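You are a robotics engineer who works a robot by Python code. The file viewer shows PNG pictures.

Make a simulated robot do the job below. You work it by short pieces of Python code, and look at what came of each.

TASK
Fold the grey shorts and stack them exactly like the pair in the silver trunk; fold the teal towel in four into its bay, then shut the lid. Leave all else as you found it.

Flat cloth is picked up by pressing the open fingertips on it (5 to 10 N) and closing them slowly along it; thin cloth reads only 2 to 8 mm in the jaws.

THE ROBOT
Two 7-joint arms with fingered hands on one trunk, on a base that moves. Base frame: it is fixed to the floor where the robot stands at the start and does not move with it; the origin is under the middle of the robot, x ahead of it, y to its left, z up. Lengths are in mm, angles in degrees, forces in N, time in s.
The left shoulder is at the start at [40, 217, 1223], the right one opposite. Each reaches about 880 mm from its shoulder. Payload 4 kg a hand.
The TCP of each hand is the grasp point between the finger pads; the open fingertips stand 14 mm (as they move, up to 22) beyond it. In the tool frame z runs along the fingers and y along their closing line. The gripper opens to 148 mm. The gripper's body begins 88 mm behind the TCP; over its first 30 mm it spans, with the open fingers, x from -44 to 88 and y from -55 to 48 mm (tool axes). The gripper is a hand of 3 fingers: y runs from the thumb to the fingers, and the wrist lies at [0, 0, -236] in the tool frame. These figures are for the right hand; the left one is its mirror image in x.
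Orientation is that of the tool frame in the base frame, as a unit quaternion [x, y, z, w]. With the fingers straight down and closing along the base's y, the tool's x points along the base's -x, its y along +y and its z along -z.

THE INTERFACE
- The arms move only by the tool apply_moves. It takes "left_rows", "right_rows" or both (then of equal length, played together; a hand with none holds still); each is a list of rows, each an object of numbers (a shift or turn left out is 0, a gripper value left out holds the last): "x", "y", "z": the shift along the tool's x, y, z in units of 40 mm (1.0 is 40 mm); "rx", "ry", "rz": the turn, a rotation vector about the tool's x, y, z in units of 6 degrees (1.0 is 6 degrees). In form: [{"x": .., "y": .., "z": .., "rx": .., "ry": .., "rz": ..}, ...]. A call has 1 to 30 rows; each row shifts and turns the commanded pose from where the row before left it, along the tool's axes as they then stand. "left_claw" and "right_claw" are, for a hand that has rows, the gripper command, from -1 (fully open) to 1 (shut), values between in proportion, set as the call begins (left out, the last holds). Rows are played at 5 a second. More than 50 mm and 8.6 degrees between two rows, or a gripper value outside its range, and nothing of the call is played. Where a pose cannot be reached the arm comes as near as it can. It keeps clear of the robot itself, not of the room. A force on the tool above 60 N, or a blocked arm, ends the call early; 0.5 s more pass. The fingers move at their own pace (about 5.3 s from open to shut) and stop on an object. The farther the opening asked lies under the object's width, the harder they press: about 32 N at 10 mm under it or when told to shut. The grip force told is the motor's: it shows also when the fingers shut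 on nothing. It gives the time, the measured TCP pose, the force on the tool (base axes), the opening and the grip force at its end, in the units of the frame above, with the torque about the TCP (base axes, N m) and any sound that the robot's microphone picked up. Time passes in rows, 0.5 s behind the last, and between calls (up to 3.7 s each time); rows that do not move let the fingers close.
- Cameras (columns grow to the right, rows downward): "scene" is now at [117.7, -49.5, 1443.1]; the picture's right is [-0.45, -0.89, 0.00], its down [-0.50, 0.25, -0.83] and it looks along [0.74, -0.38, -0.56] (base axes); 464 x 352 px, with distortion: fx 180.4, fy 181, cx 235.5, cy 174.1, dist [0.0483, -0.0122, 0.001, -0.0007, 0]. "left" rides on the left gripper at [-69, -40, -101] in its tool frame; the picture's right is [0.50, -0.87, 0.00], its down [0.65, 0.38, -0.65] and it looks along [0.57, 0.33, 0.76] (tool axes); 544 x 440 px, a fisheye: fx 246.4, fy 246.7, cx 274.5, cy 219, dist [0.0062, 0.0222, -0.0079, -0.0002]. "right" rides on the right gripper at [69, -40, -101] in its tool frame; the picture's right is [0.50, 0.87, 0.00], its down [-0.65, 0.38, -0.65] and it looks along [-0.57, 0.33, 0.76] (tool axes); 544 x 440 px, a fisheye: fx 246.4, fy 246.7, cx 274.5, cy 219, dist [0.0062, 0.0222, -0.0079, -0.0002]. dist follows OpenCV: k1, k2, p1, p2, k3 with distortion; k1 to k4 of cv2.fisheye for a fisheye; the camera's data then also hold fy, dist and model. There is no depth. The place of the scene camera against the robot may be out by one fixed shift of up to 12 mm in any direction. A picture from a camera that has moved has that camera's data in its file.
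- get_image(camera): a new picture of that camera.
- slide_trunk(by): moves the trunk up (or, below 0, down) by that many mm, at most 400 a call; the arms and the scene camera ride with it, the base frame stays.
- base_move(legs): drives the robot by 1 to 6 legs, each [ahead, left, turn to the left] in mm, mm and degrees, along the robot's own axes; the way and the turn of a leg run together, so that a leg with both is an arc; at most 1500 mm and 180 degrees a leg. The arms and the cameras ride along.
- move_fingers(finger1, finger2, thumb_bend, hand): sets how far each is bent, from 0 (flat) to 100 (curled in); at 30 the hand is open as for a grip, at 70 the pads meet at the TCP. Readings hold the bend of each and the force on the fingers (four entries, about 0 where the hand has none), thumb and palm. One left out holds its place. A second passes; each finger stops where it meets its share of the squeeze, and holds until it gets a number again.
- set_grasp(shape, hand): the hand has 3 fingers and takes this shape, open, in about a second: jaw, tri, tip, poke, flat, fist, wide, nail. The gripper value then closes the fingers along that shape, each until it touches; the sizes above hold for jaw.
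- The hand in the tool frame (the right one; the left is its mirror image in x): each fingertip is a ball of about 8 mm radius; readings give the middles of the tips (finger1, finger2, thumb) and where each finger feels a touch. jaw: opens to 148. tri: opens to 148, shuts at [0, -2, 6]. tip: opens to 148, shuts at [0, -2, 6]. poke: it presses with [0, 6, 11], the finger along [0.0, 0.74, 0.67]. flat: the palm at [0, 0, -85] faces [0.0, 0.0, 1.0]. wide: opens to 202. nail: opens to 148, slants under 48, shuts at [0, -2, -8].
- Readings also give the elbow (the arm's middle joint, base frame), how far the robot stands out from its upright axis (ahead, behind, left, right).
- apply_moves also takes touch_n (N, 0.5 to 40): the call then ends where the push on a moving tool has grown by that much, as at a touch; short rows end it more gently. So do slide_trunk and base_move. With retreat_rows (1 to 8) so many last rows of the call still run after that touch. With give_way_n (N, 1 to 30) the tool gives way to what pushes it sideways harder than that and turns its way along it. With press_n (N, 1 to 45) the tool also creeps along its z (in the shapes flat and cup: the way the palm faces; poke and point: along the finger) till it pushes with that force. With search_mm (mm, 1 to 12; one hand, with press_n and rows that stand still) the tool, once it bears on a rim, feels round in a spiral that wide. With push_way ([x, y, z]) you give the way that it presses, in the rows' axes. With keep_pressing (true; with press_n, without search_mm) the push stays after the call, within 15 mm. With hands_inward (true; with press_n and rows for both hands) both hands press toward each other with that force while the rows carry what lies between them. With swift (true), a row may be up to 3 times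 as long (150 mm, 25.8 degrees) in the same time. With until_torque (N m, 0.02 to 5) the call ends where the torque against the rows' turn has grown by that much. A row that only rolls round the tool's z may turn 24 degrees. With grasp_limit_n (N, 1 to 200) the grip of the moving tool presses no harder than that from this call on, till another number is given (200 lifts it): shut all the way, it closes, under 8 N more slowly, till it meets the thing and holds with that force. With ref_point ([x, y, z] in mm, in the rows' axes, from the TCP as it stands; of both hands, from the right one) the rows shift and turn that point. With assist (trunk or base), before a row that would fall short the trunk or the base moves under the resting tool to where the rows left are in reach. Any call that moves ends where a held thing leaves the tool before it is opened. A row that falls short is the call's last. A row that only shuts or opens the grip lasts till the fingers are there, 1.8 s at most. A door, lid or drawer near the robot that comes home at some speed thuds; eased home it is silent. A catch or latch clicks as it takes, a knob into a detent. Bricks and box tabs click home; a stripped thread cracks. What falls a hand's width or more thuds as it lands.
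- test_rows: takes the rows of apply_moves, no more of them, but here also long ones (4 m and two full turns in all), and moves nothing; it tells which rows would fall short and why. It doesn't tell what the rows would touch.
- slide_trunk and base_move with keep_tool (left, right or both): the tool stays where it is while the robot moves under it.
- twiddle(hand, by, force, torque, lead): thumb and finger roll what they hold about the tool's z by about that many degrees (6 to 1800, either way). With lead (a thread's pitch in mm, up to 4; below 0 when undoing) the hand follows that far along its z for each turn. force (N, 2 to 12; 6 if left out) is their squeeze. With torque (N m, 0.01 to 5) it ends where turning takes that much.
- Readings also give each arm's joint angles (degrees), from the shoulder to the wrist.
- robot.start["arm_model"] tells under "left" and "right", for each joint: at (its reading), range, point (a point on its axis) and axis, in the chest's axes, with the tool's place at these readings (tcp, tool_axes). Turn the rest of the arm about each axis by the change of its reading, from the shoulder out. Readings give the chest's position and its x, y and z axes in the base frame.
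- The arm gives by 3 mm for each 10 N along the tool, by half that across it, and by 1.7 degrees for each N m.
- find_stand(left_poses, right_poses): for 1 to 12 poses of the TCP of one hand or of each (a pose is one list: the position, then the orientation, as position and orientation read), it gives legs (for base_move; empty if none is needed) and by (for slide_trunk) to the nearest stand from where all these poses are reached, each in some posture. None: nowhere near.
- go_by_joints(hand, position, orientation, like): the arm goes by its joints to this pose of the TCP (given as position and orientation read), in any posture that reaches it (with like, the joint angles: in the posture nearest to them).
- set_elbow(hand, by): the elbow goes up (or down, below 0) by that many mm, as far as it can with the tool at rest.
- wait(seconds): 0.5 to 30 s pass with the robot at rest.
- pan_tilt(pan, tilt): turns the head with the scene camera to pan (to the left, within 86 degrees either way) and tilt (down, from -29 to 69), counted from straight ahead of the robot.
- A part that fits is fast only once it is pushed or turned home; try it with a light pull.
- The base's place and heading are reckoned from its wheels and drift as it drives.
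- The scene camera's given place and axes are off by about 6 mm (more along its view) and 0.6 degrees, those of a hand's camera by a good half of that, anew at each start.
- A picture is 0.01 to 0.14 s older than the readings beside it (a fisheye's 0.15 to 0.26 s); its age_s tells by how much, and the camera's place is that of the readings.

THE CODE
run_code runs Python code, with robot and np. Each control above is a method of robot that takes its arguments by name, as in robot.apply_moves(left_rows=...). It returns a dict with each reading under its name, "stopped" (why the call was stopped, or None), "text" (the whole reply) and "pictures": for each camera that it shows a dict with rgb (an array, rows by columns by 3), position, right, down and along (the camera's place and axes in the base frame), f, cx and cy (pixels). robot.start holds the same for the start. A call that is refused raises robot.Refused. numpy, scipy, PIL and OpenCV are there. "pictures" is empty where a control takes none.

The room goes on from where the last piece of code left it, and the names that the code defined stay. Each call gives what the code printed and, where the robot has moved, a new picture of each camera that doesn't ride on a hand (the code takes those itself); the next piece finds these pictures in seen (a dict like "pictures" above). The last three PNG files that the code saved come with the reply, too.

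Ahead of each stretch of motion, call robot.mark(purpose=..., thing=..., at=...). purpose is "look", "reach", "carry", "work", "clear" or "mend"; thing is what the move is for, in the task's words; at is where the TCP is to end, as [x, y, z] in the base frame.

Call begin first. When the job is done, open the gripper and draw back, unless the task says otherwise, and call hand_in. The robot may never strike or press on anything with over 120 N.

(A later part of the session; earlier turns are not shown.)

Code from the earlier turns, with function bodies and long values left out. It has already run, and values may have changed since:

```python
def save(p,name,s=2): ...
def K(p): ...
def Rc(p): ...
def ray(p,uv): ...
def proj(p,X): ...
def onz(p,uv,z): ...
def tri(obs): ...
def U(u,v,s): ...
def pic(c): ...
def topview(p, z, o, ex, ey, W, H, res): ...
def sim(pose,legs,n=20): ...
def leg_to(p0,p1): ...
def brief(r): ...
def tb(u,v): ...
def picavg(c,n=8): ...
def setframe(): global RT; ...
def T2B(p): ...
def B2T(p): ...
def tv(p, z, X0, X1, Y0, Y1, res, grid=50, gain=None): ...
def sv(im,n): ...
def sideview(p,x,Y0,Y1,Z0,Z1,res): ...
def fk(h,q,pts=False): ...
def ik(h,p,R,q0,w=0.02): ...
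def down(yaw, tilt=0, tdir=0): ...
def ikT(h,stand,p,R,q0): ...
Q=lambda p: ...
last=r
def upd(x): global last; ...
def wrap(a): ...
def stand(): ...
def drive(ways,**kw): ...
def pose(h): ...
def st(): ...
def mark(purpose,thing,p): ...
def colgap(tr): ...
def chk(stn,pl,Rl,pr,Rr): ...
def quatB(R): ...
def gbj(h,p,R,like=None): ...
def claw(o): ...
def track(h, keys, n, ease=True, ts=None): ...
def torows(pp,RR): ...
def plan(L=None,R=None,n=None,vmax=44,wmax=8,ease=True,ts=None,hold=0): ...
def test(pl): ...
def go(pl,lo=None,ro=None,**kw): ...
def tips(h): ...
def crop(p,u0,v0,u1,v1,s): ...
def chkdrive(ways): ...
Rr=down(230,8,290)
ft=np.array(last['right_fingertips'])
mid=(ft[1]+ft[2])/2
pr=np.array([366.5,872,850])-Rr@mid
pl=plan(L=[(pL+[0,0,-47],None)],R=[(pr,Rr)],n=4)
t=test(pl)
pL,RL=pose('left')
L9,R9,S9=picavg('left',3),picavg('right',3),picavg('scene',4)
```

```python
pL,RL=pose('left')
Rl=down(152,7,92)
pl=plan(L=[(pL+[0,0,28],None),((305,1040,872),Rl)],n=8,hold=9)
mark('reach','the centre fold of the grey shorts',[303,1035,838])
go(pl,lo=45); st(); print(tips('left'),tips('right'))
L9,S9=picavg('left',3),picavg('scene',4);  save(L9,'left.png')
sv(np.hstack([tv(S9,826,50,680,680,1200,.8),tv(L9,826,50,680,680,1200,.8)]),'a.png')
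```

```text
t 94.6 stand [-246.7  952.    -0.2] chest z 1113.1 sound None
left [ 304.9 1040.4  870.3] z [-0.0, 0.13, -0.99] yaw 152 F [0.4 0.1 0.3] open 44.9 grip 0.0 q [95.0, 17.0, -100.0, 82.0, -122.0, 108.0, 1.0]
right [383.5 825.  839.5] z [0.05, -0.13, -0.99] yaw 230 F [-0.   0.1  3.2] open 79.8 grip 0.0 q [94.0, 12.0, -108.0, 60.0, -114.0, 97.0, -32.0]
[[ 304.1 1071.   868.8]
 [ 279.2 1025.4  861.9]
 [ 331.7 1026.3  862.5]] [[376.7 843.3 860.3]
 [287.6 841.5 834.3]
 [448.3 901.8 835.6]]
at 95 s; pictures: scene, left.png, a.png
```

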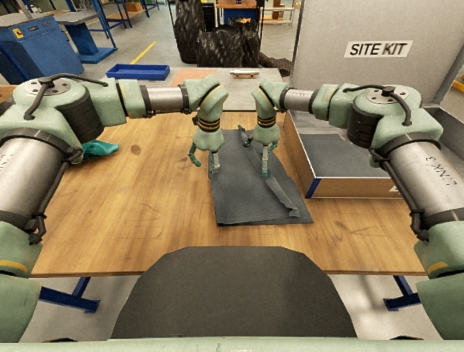

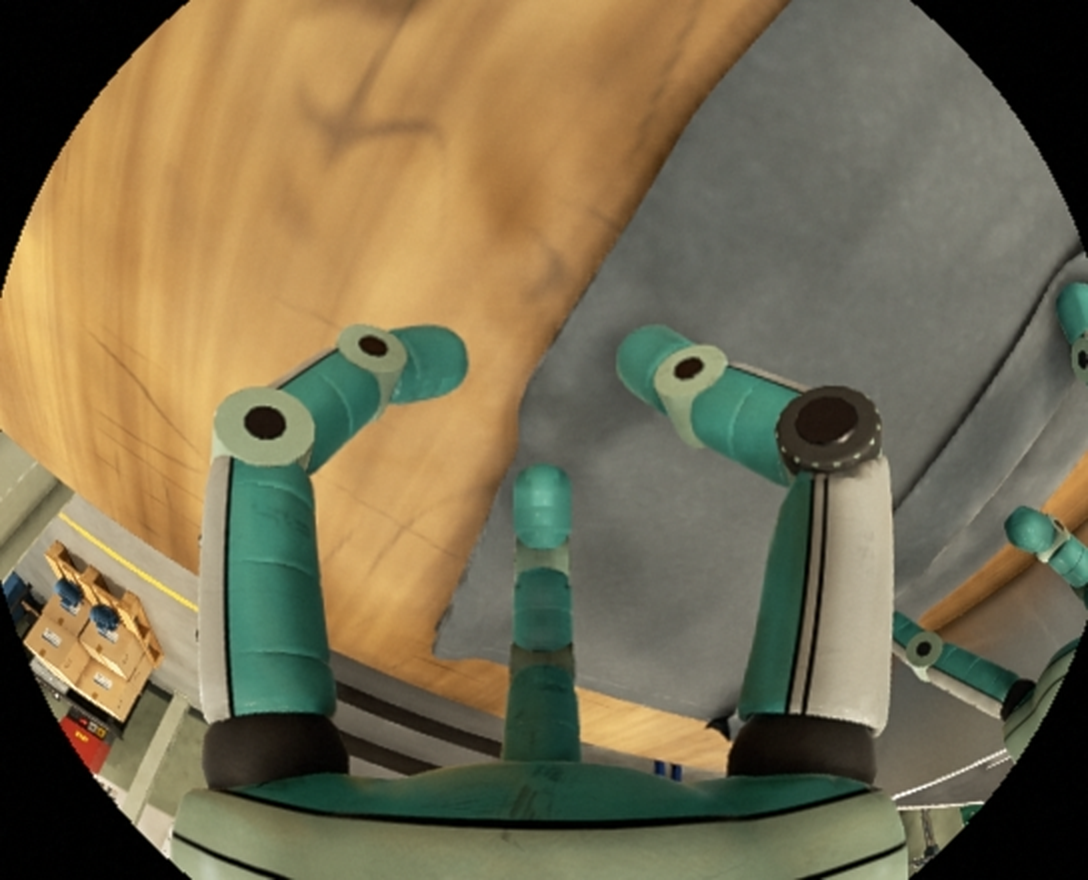

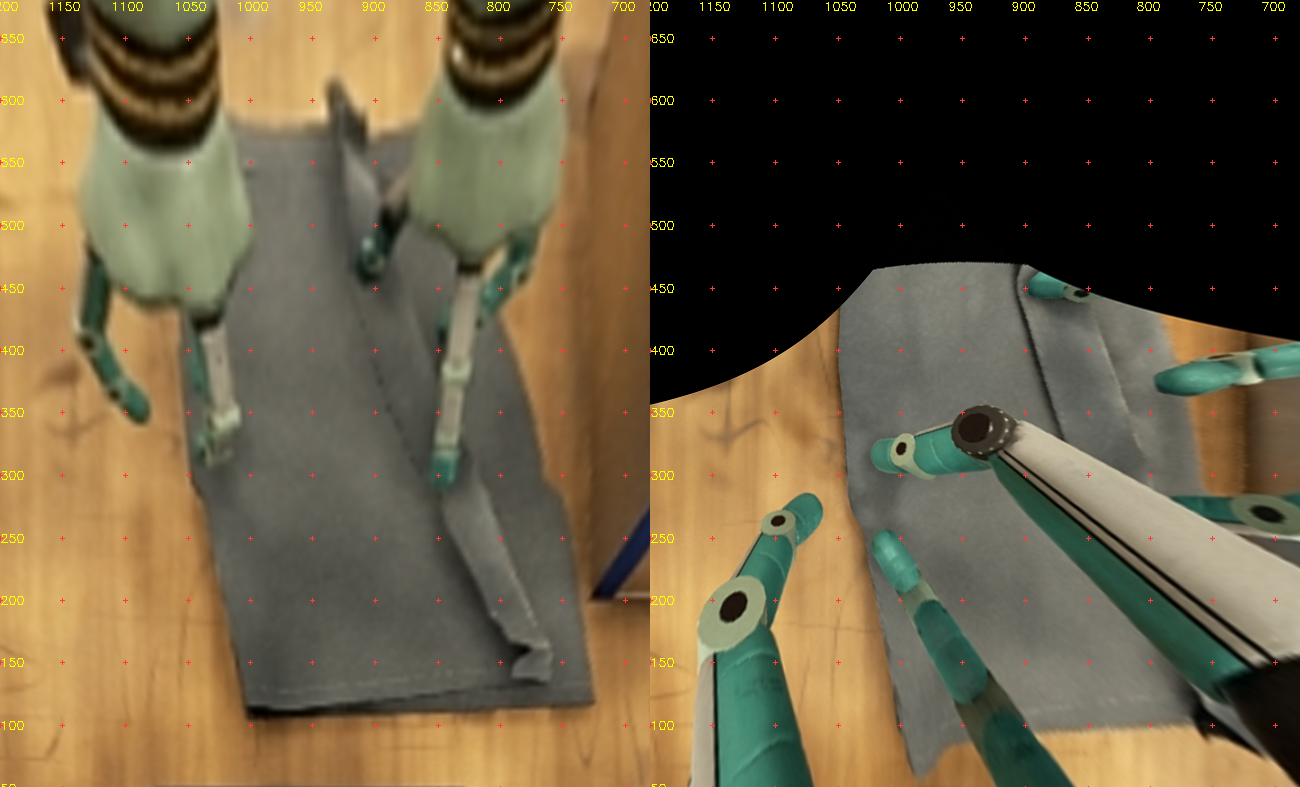

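```python
go(plan(L=[((300,1033,852),Rl)],n=3,hold=7),press_n=8); st(); print(tips('left'))
pL,RL=pose('left')
go(plan(L=[(pL+[0,-7,-1.5],None)],n=8,ease=False,hold=4),lo=0,press_n=8); st(); print(tips('left'),tips('right'))
L9,S9=picavg('left',3),picavg('scene',4);  save(L9,'left.png'); save(S9,'scene.png',3)
```

```text
t 96.9 stand [-246.7  952.    -0.2] chest z 1113.1 sound None
left [ 300.8 1033.9  840.3] z [0.0, 0.12, -0.99] yaw 152 F [ 1.7 -1.   7.9] open 45.8 grip 0.1 q [92.0, 17.0, -100.0, 82.0, -123.0, 105.0, 5.0]
right [383.3 824.7 839.6] z [0.05, -0.13, -0.99] yaw 230 F [0.2 0.6 2.7] open 79.8 grip 0.0 q [94.0, 12.0, -108.0, 60.0, -114.0, 97.0, -32.0]
[[ 299.7 1064.5  838.4]
 [ 275.7 1018.6  833.5]
 [ 327.4 1020.4  832.5]]
t 101.4 stand [-246.7  952.    -0.2] chest z 1113.1 sound None
left [ 299.9 1028.5  836.5] z [-0.0, 0.12, -0.99] yaw 153 F [0.8 2.4 8.4] open 17.4 grip 32.1 q [92.0, 16.0, -100.0, 82.0, -123.0, 105.0, 5.0]
right [383.2 825.1 839.6] z [0.05, -0.13, -0.99] yaw 230 F [0.1 0.  2.5] open 79.8 grip 0.0 q [94.0, 12.0, -108.0, 60.0, -114.0, 97.0, -32.0]
[[ 303.6 1029.8  832.7]
 [ 293.2 1019.9  832.1]
 [ 310.9 1022.9  835.7]] [[376.4 843.4 860.4]
 [287.3 841.6 834.4]
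 [448.  901.9 835.7]]
at 101 s; pictures: scene, left.png, scene.png
```

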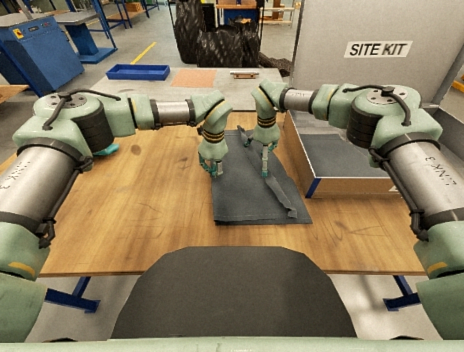

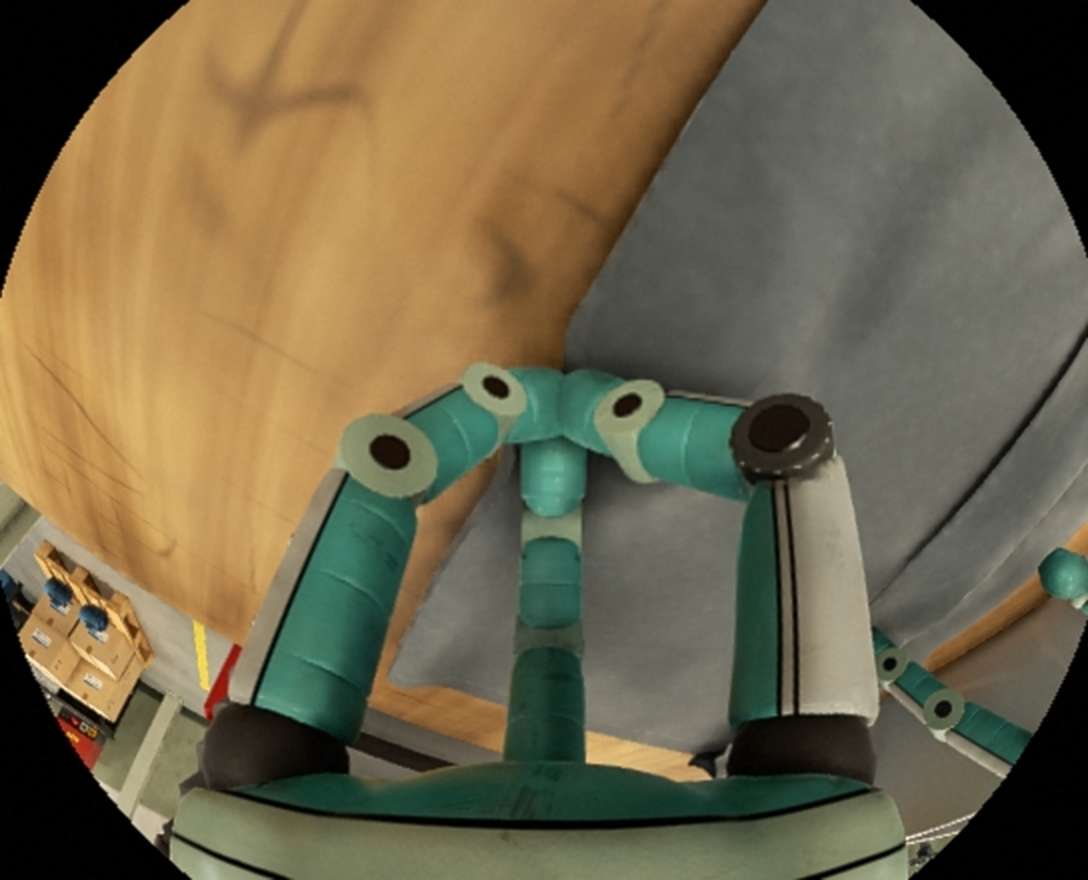

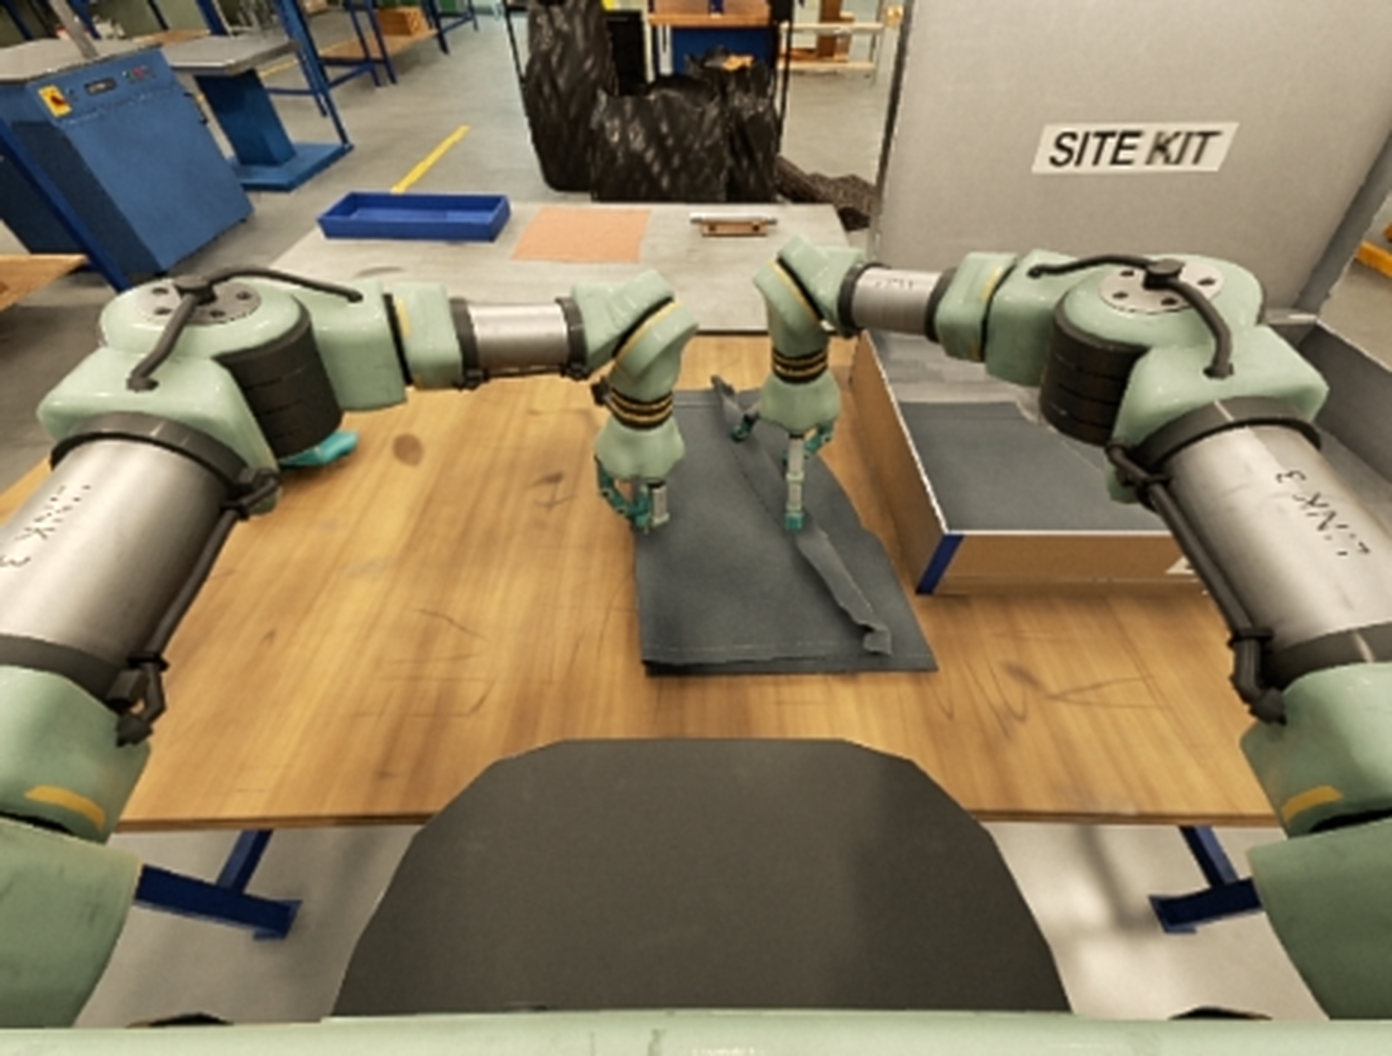

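```python
R9=picavg('right',4); L9=picavg('left',6)
def gam(im,g=0.7): return (255*(im/255.)**g).astype(np.uint8)
sv(gam(crop(L9,200,130,360,290,6)),'a.png'); save(R9,'right.png')
print(last['left_fingertips'],last['left_bend'],last['left_finger forces'])
sv(tv(picavg('scene'),828,50,680,680,1200,.7,gain=(20,190)),'b.png')
```

```text
[[-2.5, -2.9, 3.9], [11.1, 1.7, 3.3], [-0.1, -12.4, 0.1]] [73.0, 70.0, 64.0] [0.0, 0.0, 0.0, 0.0, 0.0, 0.1]
at 101 s; pictures: a.png, right.png, b.png
```

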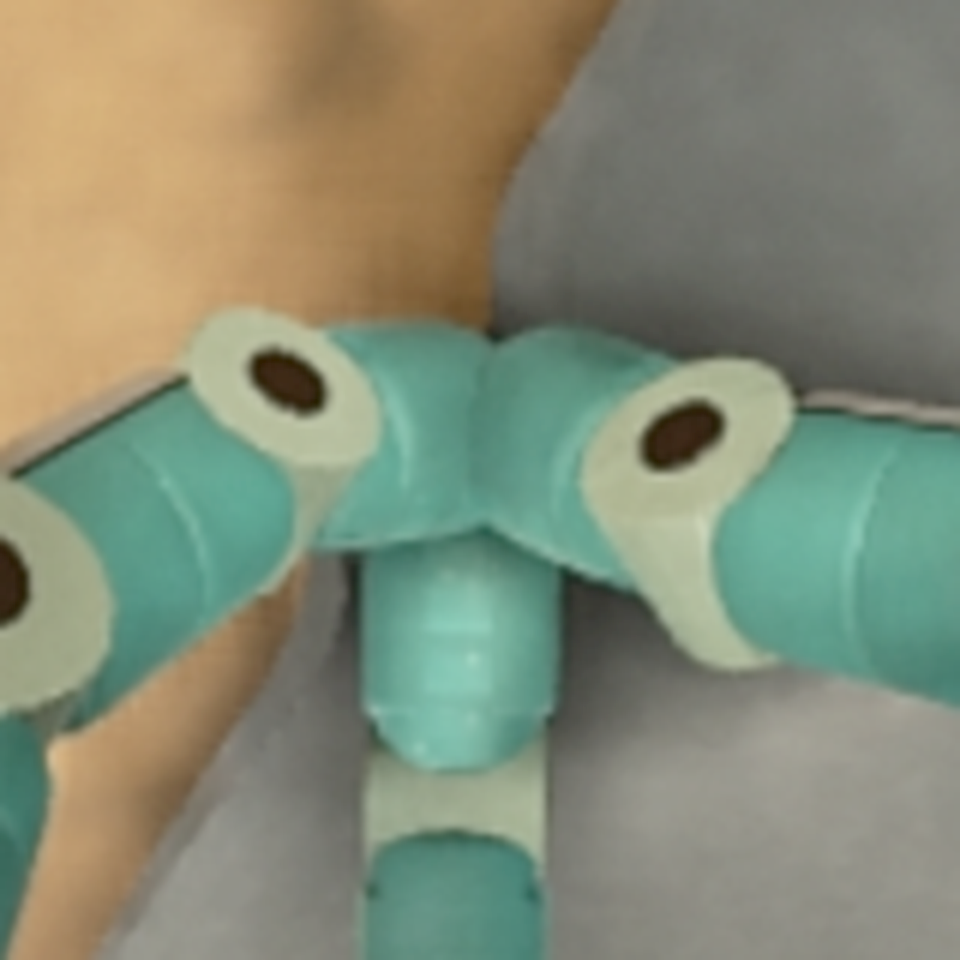

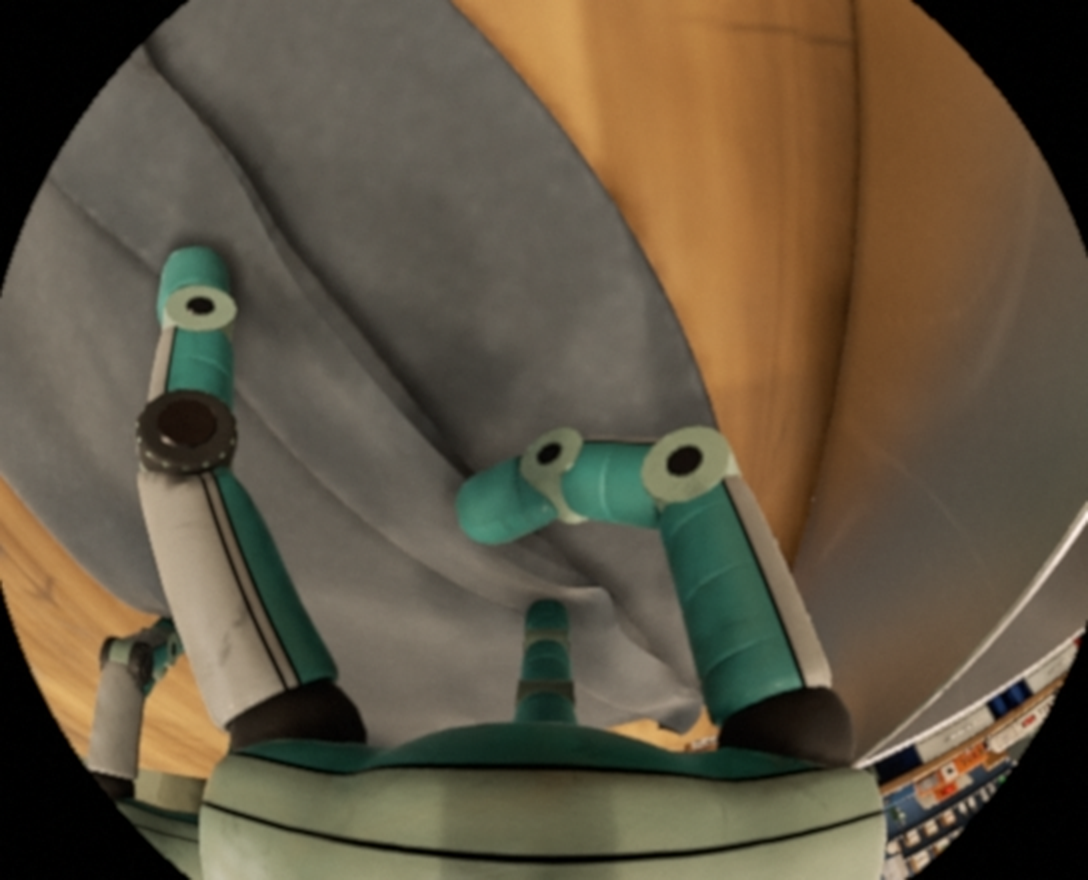

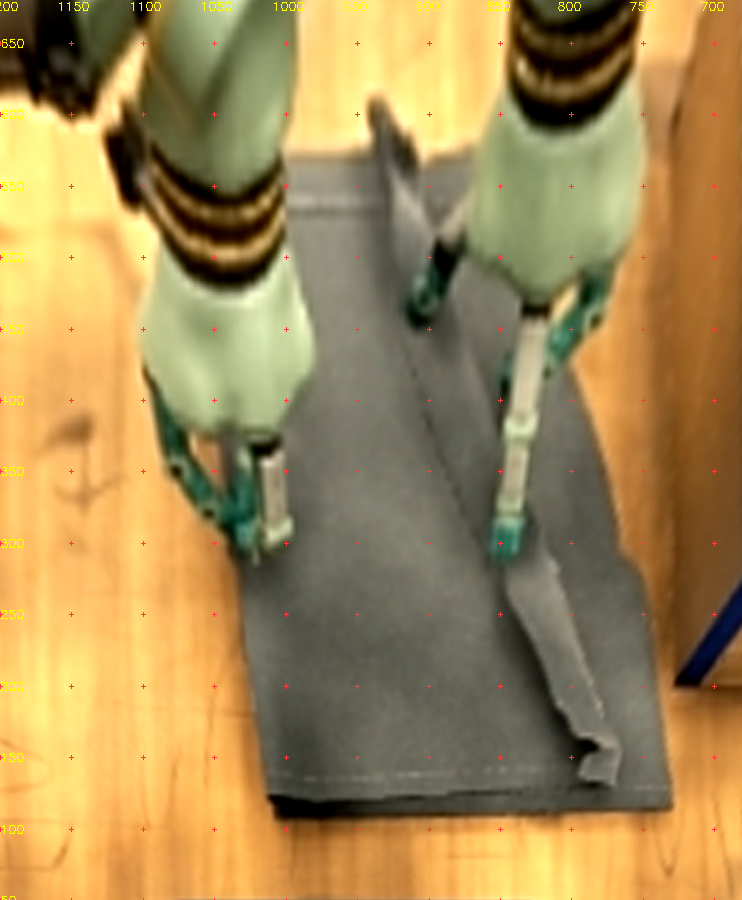

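```python
pL,RL=pose('left');pR,RR_=pose('right')
mark('mend','the turned-back side of the grey shorts',pR+[0,80,0])
go(plan(L=[(pL+[-8,80,0],None)],R=[(pR+[-8,80,0],None)],n=10),press_n=6); st(); print(tips('left'),tips('right'))
def views(z=830,X0=50,X1=680,Y0=720,Y1=1240,res=.8,cams=('scene','right'),name='a.png',gain=None):
    global PP
    PP={c:picavg(c,4) for c in cams}
    sv(np.hstack([tv(PP[c],z,X0,X1,Y0,Y1,res,gain=gain) for c in cams]),name)
views()
```

```text
t 104.0 stand [-246.7  952.    -0.2] chest z 1113.1 sound None
left [ 291.4 1107.8  836.2] z [-0.0, 0.12, -0.99] yaw 153 F [ 0.6 -2.1  2.9] open 17.4 grip 32.0 q [92.0, 27.0, -102.0, 90.0, -123.0, 103.0, 2.0]
right [376.2 902.9 836.9] z [0.04, -0.12, -0.99] yaw 230 F [ 0.1 -3.2  9.6] open 80.0 grip 0.0 q [93.0, 2.0, -108.0, 53.0, -114.0, 98.0, -30.0]
[[ 295.1 1109.1  832.4]
 [ 284.7 1099.2  831.9]
 [ 302.4 1102.1  835.4]] [[369.4 920.9 858. ]
 [278.  917.8 834.2]
 [440.9 979.8 833.8]]
at 104 s; pictures: scene, a.png
```

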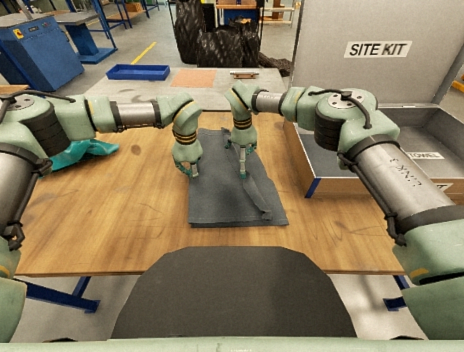

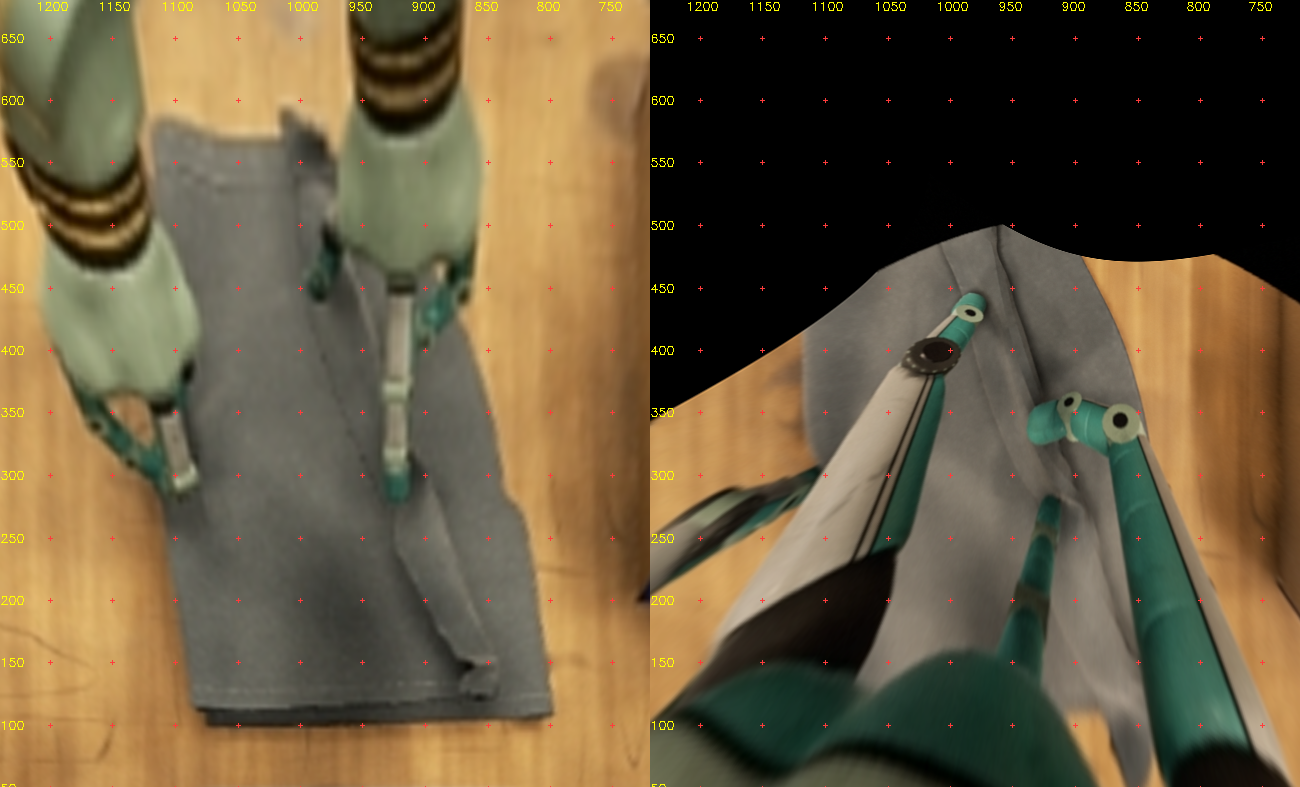

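```python
go(dict(left_rows=[{}]*4),press_n=11,keep_pressing=True); st()
pR,RR_=pose('right')
pl=plan(R=[(pR+[26,-82,0],None)],n=14,ease=False); pl['right_rows']=[dict(z=-0.04),{}]+pl['right_rows']
mark('mend','the turned-back side of the grey shorts',pR+[26,-82,0])
go(pl,press_n=3.5); st(); print(tips('left'),tips('right'))
views(); save(PP['right'],'right.png')
```

```text
t 105.0 stand [-246.7  952.    -0.2] chest z 1113.2 sound None
left [ 291.3 1107.8  835.5] z [-0.0, 0.12, -0.99] yaw 153 F [ 0.1 -2.7 10.2] open 17.4 grip 31.8 q [92.0, 28.0, -102.0, 90.0, -123.0, 103.0, 2.0]
right [376.1 902.8 836.9] z [0.05, -0.12, -0.99] yaw 230 F [ 0.7 -2.6  9.3] open 80.0 grip 0.1 q [93.0, 2.0, -108.0, 53.0, -114.0, 98.0, -30.0]
!! stopped stopped in row 13 (right hand): the held thing left the tool; the commanded pose is now the measured one None
t 108.2 stand [-246.7  952.    -0.2] chest z 1113.1 sound None
left [ 291.5 1108.2  835.3] z [-0.0, 0.12, -0.99] yaw 152 F [-0.3 -2.9 10. ] open 17.4 grip 31.6 q [92.0, 28.0, -102.0, 90.0, -123.0, 103.0, 2.0]
right [391.6 855.3 839.8] z [0.05, -0.13, -0.99] yaw 230 F [ 0.6 -0.  -0.1] open 79.5 grip 0.1 q [94.0, 7.0, -109.0, 53.0, -113.0, 97.0, -34.0]
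[[ 296.3 1109.2  831.2]
 [ 284.8 1099.6  831. ]
 [ 302.5 1102.6  834.5]] [[384.7 873.6 860.7]
 [296.  871.8 834.9]
 [456.2 932.2 836. ]]
at 108 s; pictures: scene, a.png, right.png
```

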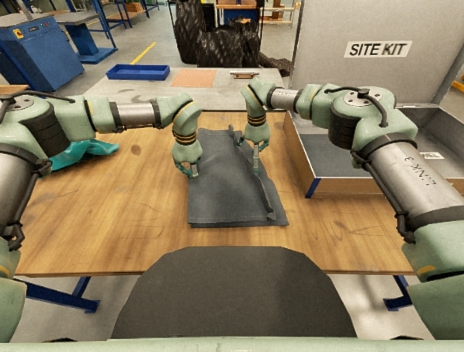

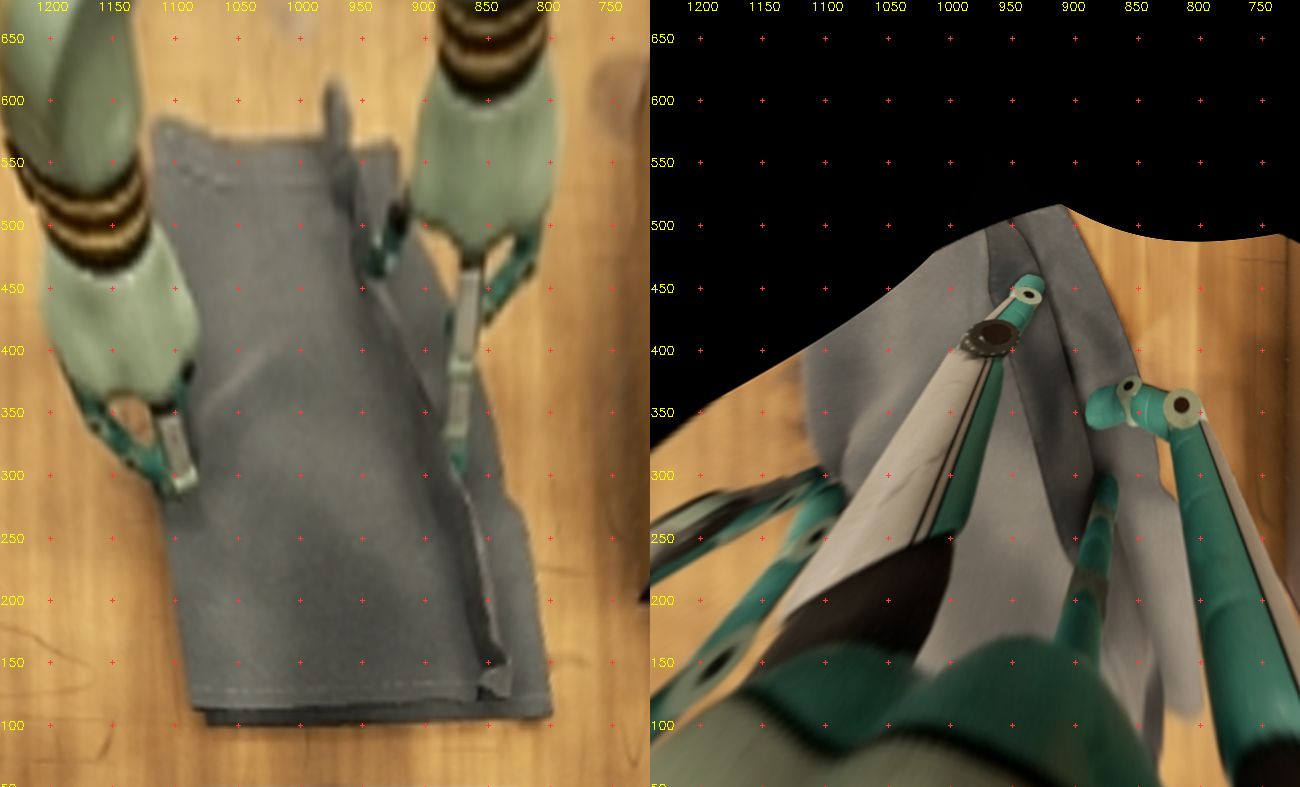

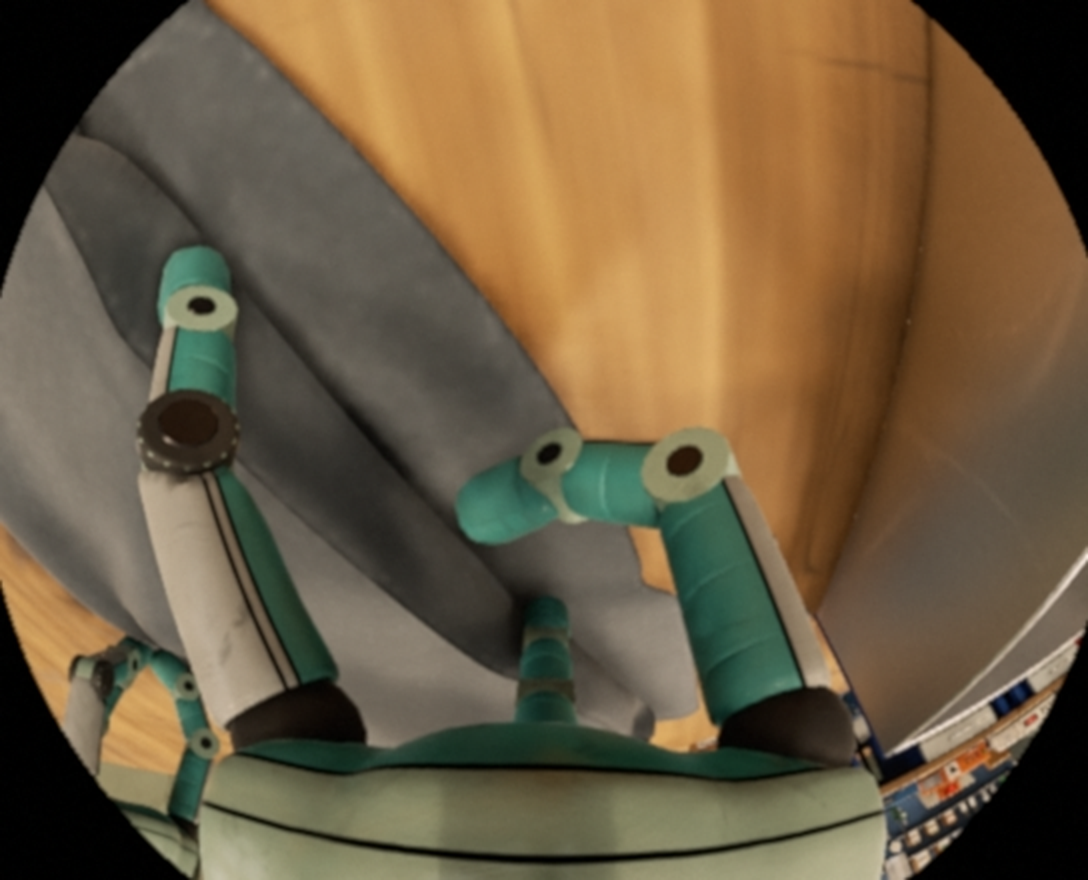

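```python
pR,RR_=pose('right')
n_=np.array([0.33,-0.944,0])
keys=[(pR+4*n_+[0,0,30],None),(pR-15*n_+[0,0,47],None),(pR-42*n_+[0,0,38],None),(pR-44*n_+[0,0,14],None),(pR-10*n_+[0,0,8],None),(pR+32*n_+[0,0,3],None),(pR+42*n_+[0,0,30],None)]
pl=plan(R=keys,n=18)
t=test(pl)
if 'every row is in reach' in t['text']:
    go(pl); st(); print(tips('right'))
    views(); save(PP['right'],'right.png')
```

```text
TEST every row is in reach
right fingertips at the last pose, as now bent (base frame): [[648.0, -906.0, 891.0], [735.0, -928.0, 865.0], [564.0, -946.0, 866.0]]
!! stopped stopped in row 7 (right hand): the held thing left the tool; the commanded pose is now the measured one None
t 110.2 stand [-246.7  952.    -0.2] chest z 1113.1 sound None
left [ 291.5 1108.1  835.2] z [-0.0, 0.12, -0.99] yaw 152 F [-0.2 -2.6 10.3] open 17.4 grip 32.3 q [92.0, 28.0, -102.0, 90.0, -123.0, 103.0, 3.0]
right [384.  877.4 885.9] z [0.05, -0.13, -0.99] yaw 230 F [ 0.2 -0.   0.2] open 80.6 grip 0.0 q [98.0, 5.0, -109.0, 54.0, -111.0, 102.0, -34.0]
[[377.2 895.7 906.7]
 [288.5 893.9 880.8]
 [449.1 954.9 882.8]]
at 110 s; pictures: scene, a.png, right.png
```

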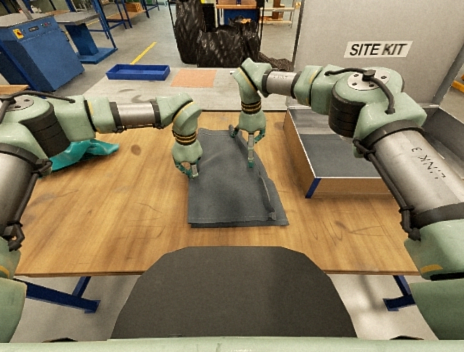

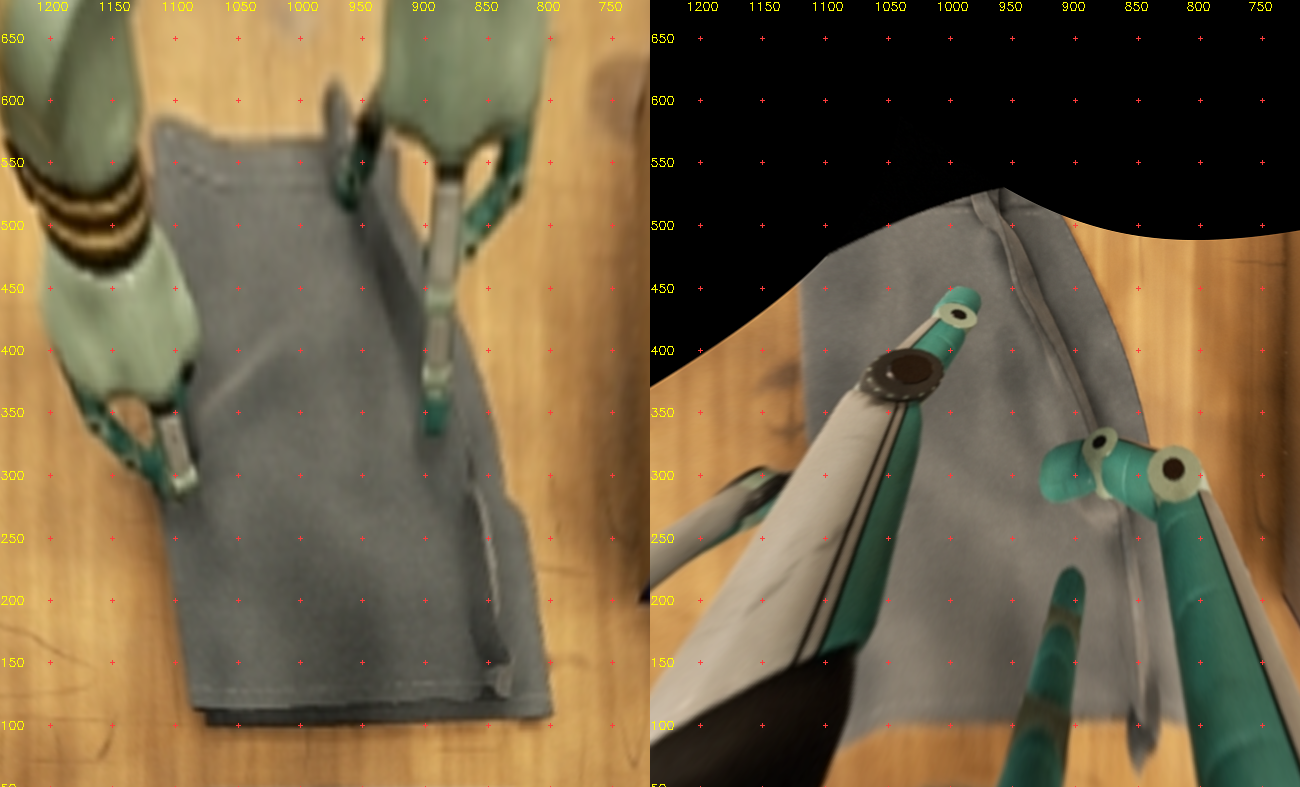

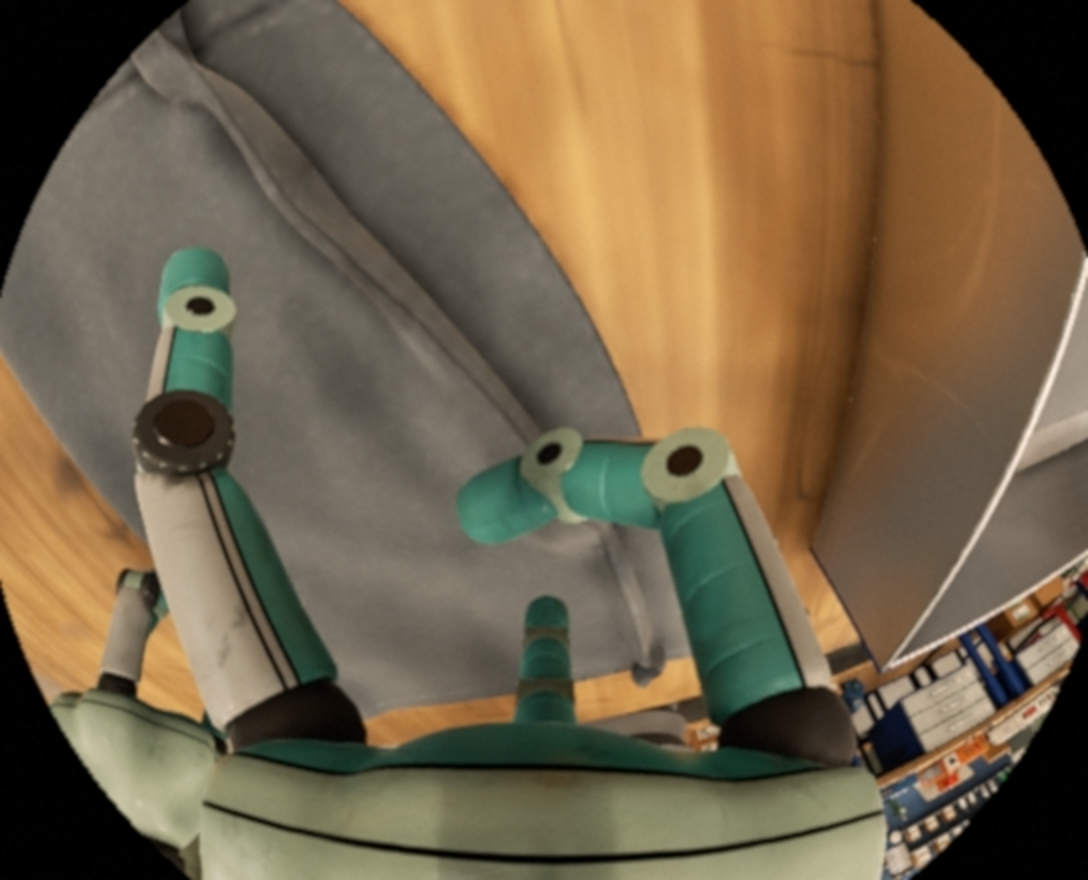

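```python
pR,RR_=pose('right')
keys=[(pR-14*n_+[0,0,-20],None),(pR-12*n_+[0,0,-42],None),(pR+20*n_+[0,0,-46],None),(pR+68*n_+[0,0,-48],None),(pR+76*n_+[0,0,-18],None)]
pl=plan(R=keys,n=14)
go(pl); st(); print(tips('right'))
views(); save(PP['right'],'right.png')
```

```text
t 113.6 stand [-246.7  952.    -0.2] chest z 1113.1 sound None
left [ 291.6 1108.   835.3] z [-0.0, 0.12, -0.99] yaw 152 F [-0.1 -2.3 10.2] open 17.4 grip 31.6 q [92.0, 28.0, -102.0, 90.0, -123.0, 103.0, 3.0]
right [409.1 805.2 867.7] z [0.05, -0.13, -0.99] yaw 230 F [ 0.1  0.1 -0.1] open 79.8 grip 0.1 q [97.0, 10.0, -110.0, 50.0, -111.0, 99.0, -42.0]
[[402.3 823.5 888.6]
 [313.6 821.8 862.8]
 [473.2 881.3 863.5]]
at 114 s; pictures: scene, a.png, right.png
```

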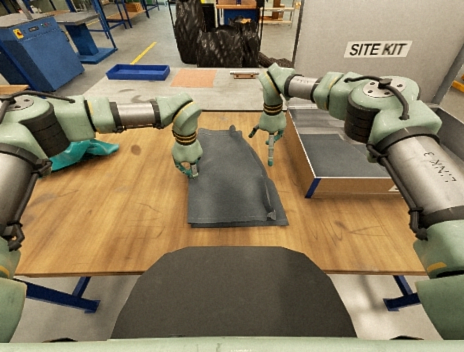

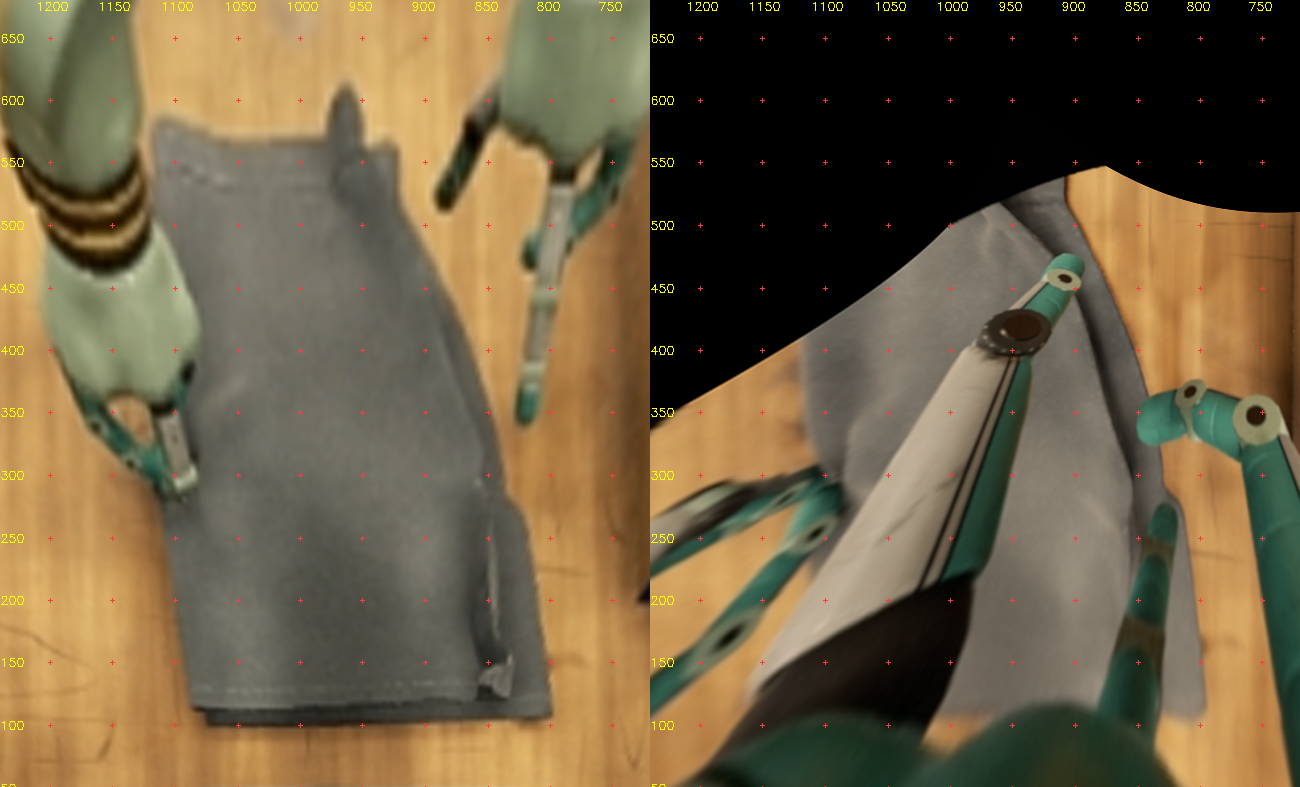

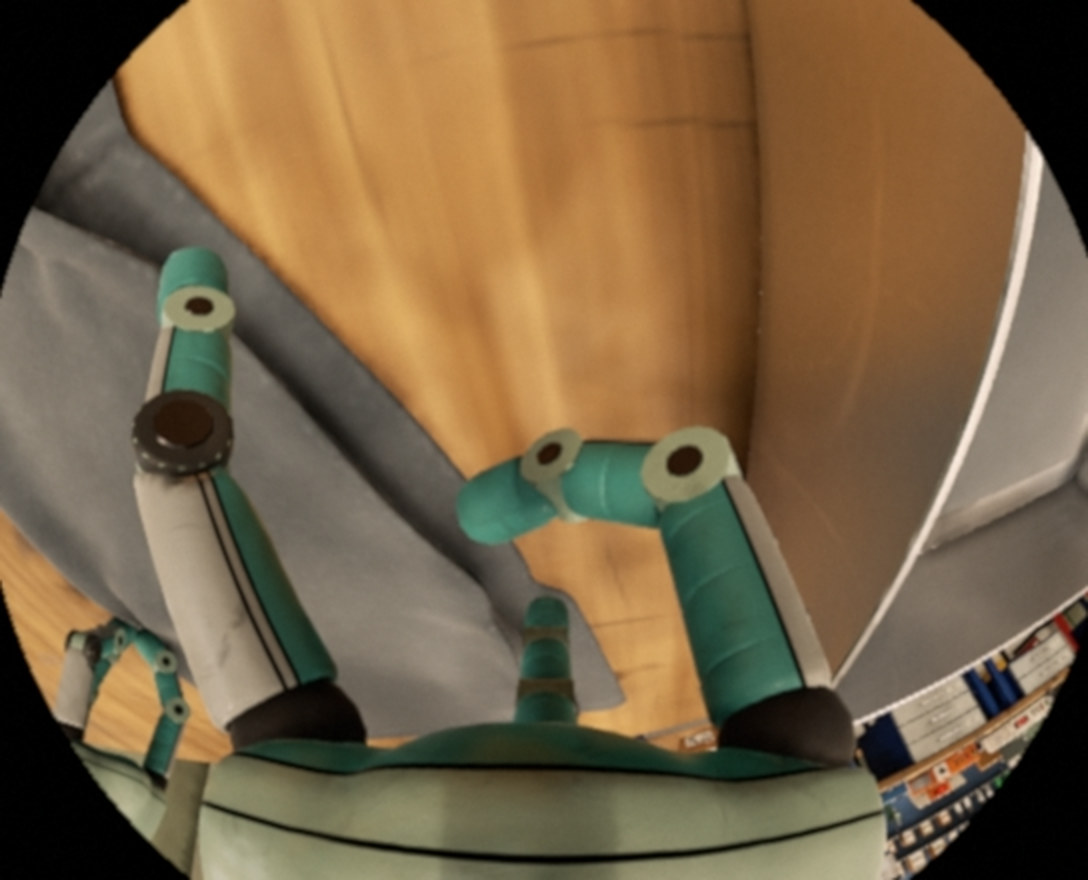

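```python
st()
def ftips(h,o):
    r_=8+o*(74/148.)
    sx=1 if h=='right' else -1
    return np.array([[sx*.866*r_,.5*r_,6],[-sx*.866*r_,.5*r_,6],[0,-r_,6]])
Rr=down(200,8,260); F=ftips('right',104)@Rr.T; print(F)
def at(i,p): return np.array(p,float)-F[i]
keys=[((330,830,900),down(215,8,275)),(at(1,(135,897,885)),Rr),(at(1,(128,895,842)),Rr),(at(1,(127,865,837)),Rr),(at(1,(123,812,835)),Rr),(at(1,(123,806,880)),Rr)]
pl=plan(R=keys,n=24,ts=[.2,.46,.6,.7,.87,1])
t=test(pl)
if 'every row is in reach' in t['text']:
    mark('mend','the hem corner of the grey shorts',at(1,(123,812,835)))
    go(pl,ro=104); st(); print(tips('right'))
    views(); save(PP['right'],'right.png')
```

```text
t 113.6 stand [-246.7  952.    -0.2] chest z 1113.1 sound None
left [ 291.6 1108.   835.3] z [-0.0, 0.12, -0.99] yaw 152 F [-0.1 -2.3 10.2] open 17.4 grip 31.6 q [92.0, 28.0, -102.0, 90.0, -123.0, 103.0, 3.0]
right [409.1 805.2 867.7] z [0.05, -0.13, -0.99] yaw 230 F [ 0.1  0.1 -0.1] open 79.8 grip 0.1 q [97.0, 10.0, -110.0, 50.0, -111.0, 99.0, -42.0]
[[-10.5 -59.3   2.4]
 [-46.2  37.5 -10.1]
 [ 56.2  19.4 -10.1]]
TEST every row is in reach
right fingertips at the last pose, as now bent (base frame): [[879.0, -919.0, 910.0], [944.0, -980.0, 885.0], [787.0, -910.0, 886.0]]
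t 119.5 stand [-246.7  952.    -0.2] chest z 1113.2 sound None
left [ 291.6 1107.9  835.3] z [-0.0, 0.12, -0.99] yaw 153 F [-0.6 -1.8 10.4] open 17.4 grip 32.1 q [92.0, 28.0, -102.0, 90.0, -123.0, 103.0, 2.0]
right [169.7 768.3 889.6] z [-0.03, -0.14, -0.99] yaw 200 F [ 0.3  0.2 -0.3] open 105.0 grip 0.0 q [102.0, 37.0, -104.0, 119.0, -119.0, 107.0, 26.0]
[[159.3 708.5 891.7]
 [123.3 805.7 878.8]
 [226.  788.6 878.7]]
at 119 s; pictures: scene, a.png, right.png
```

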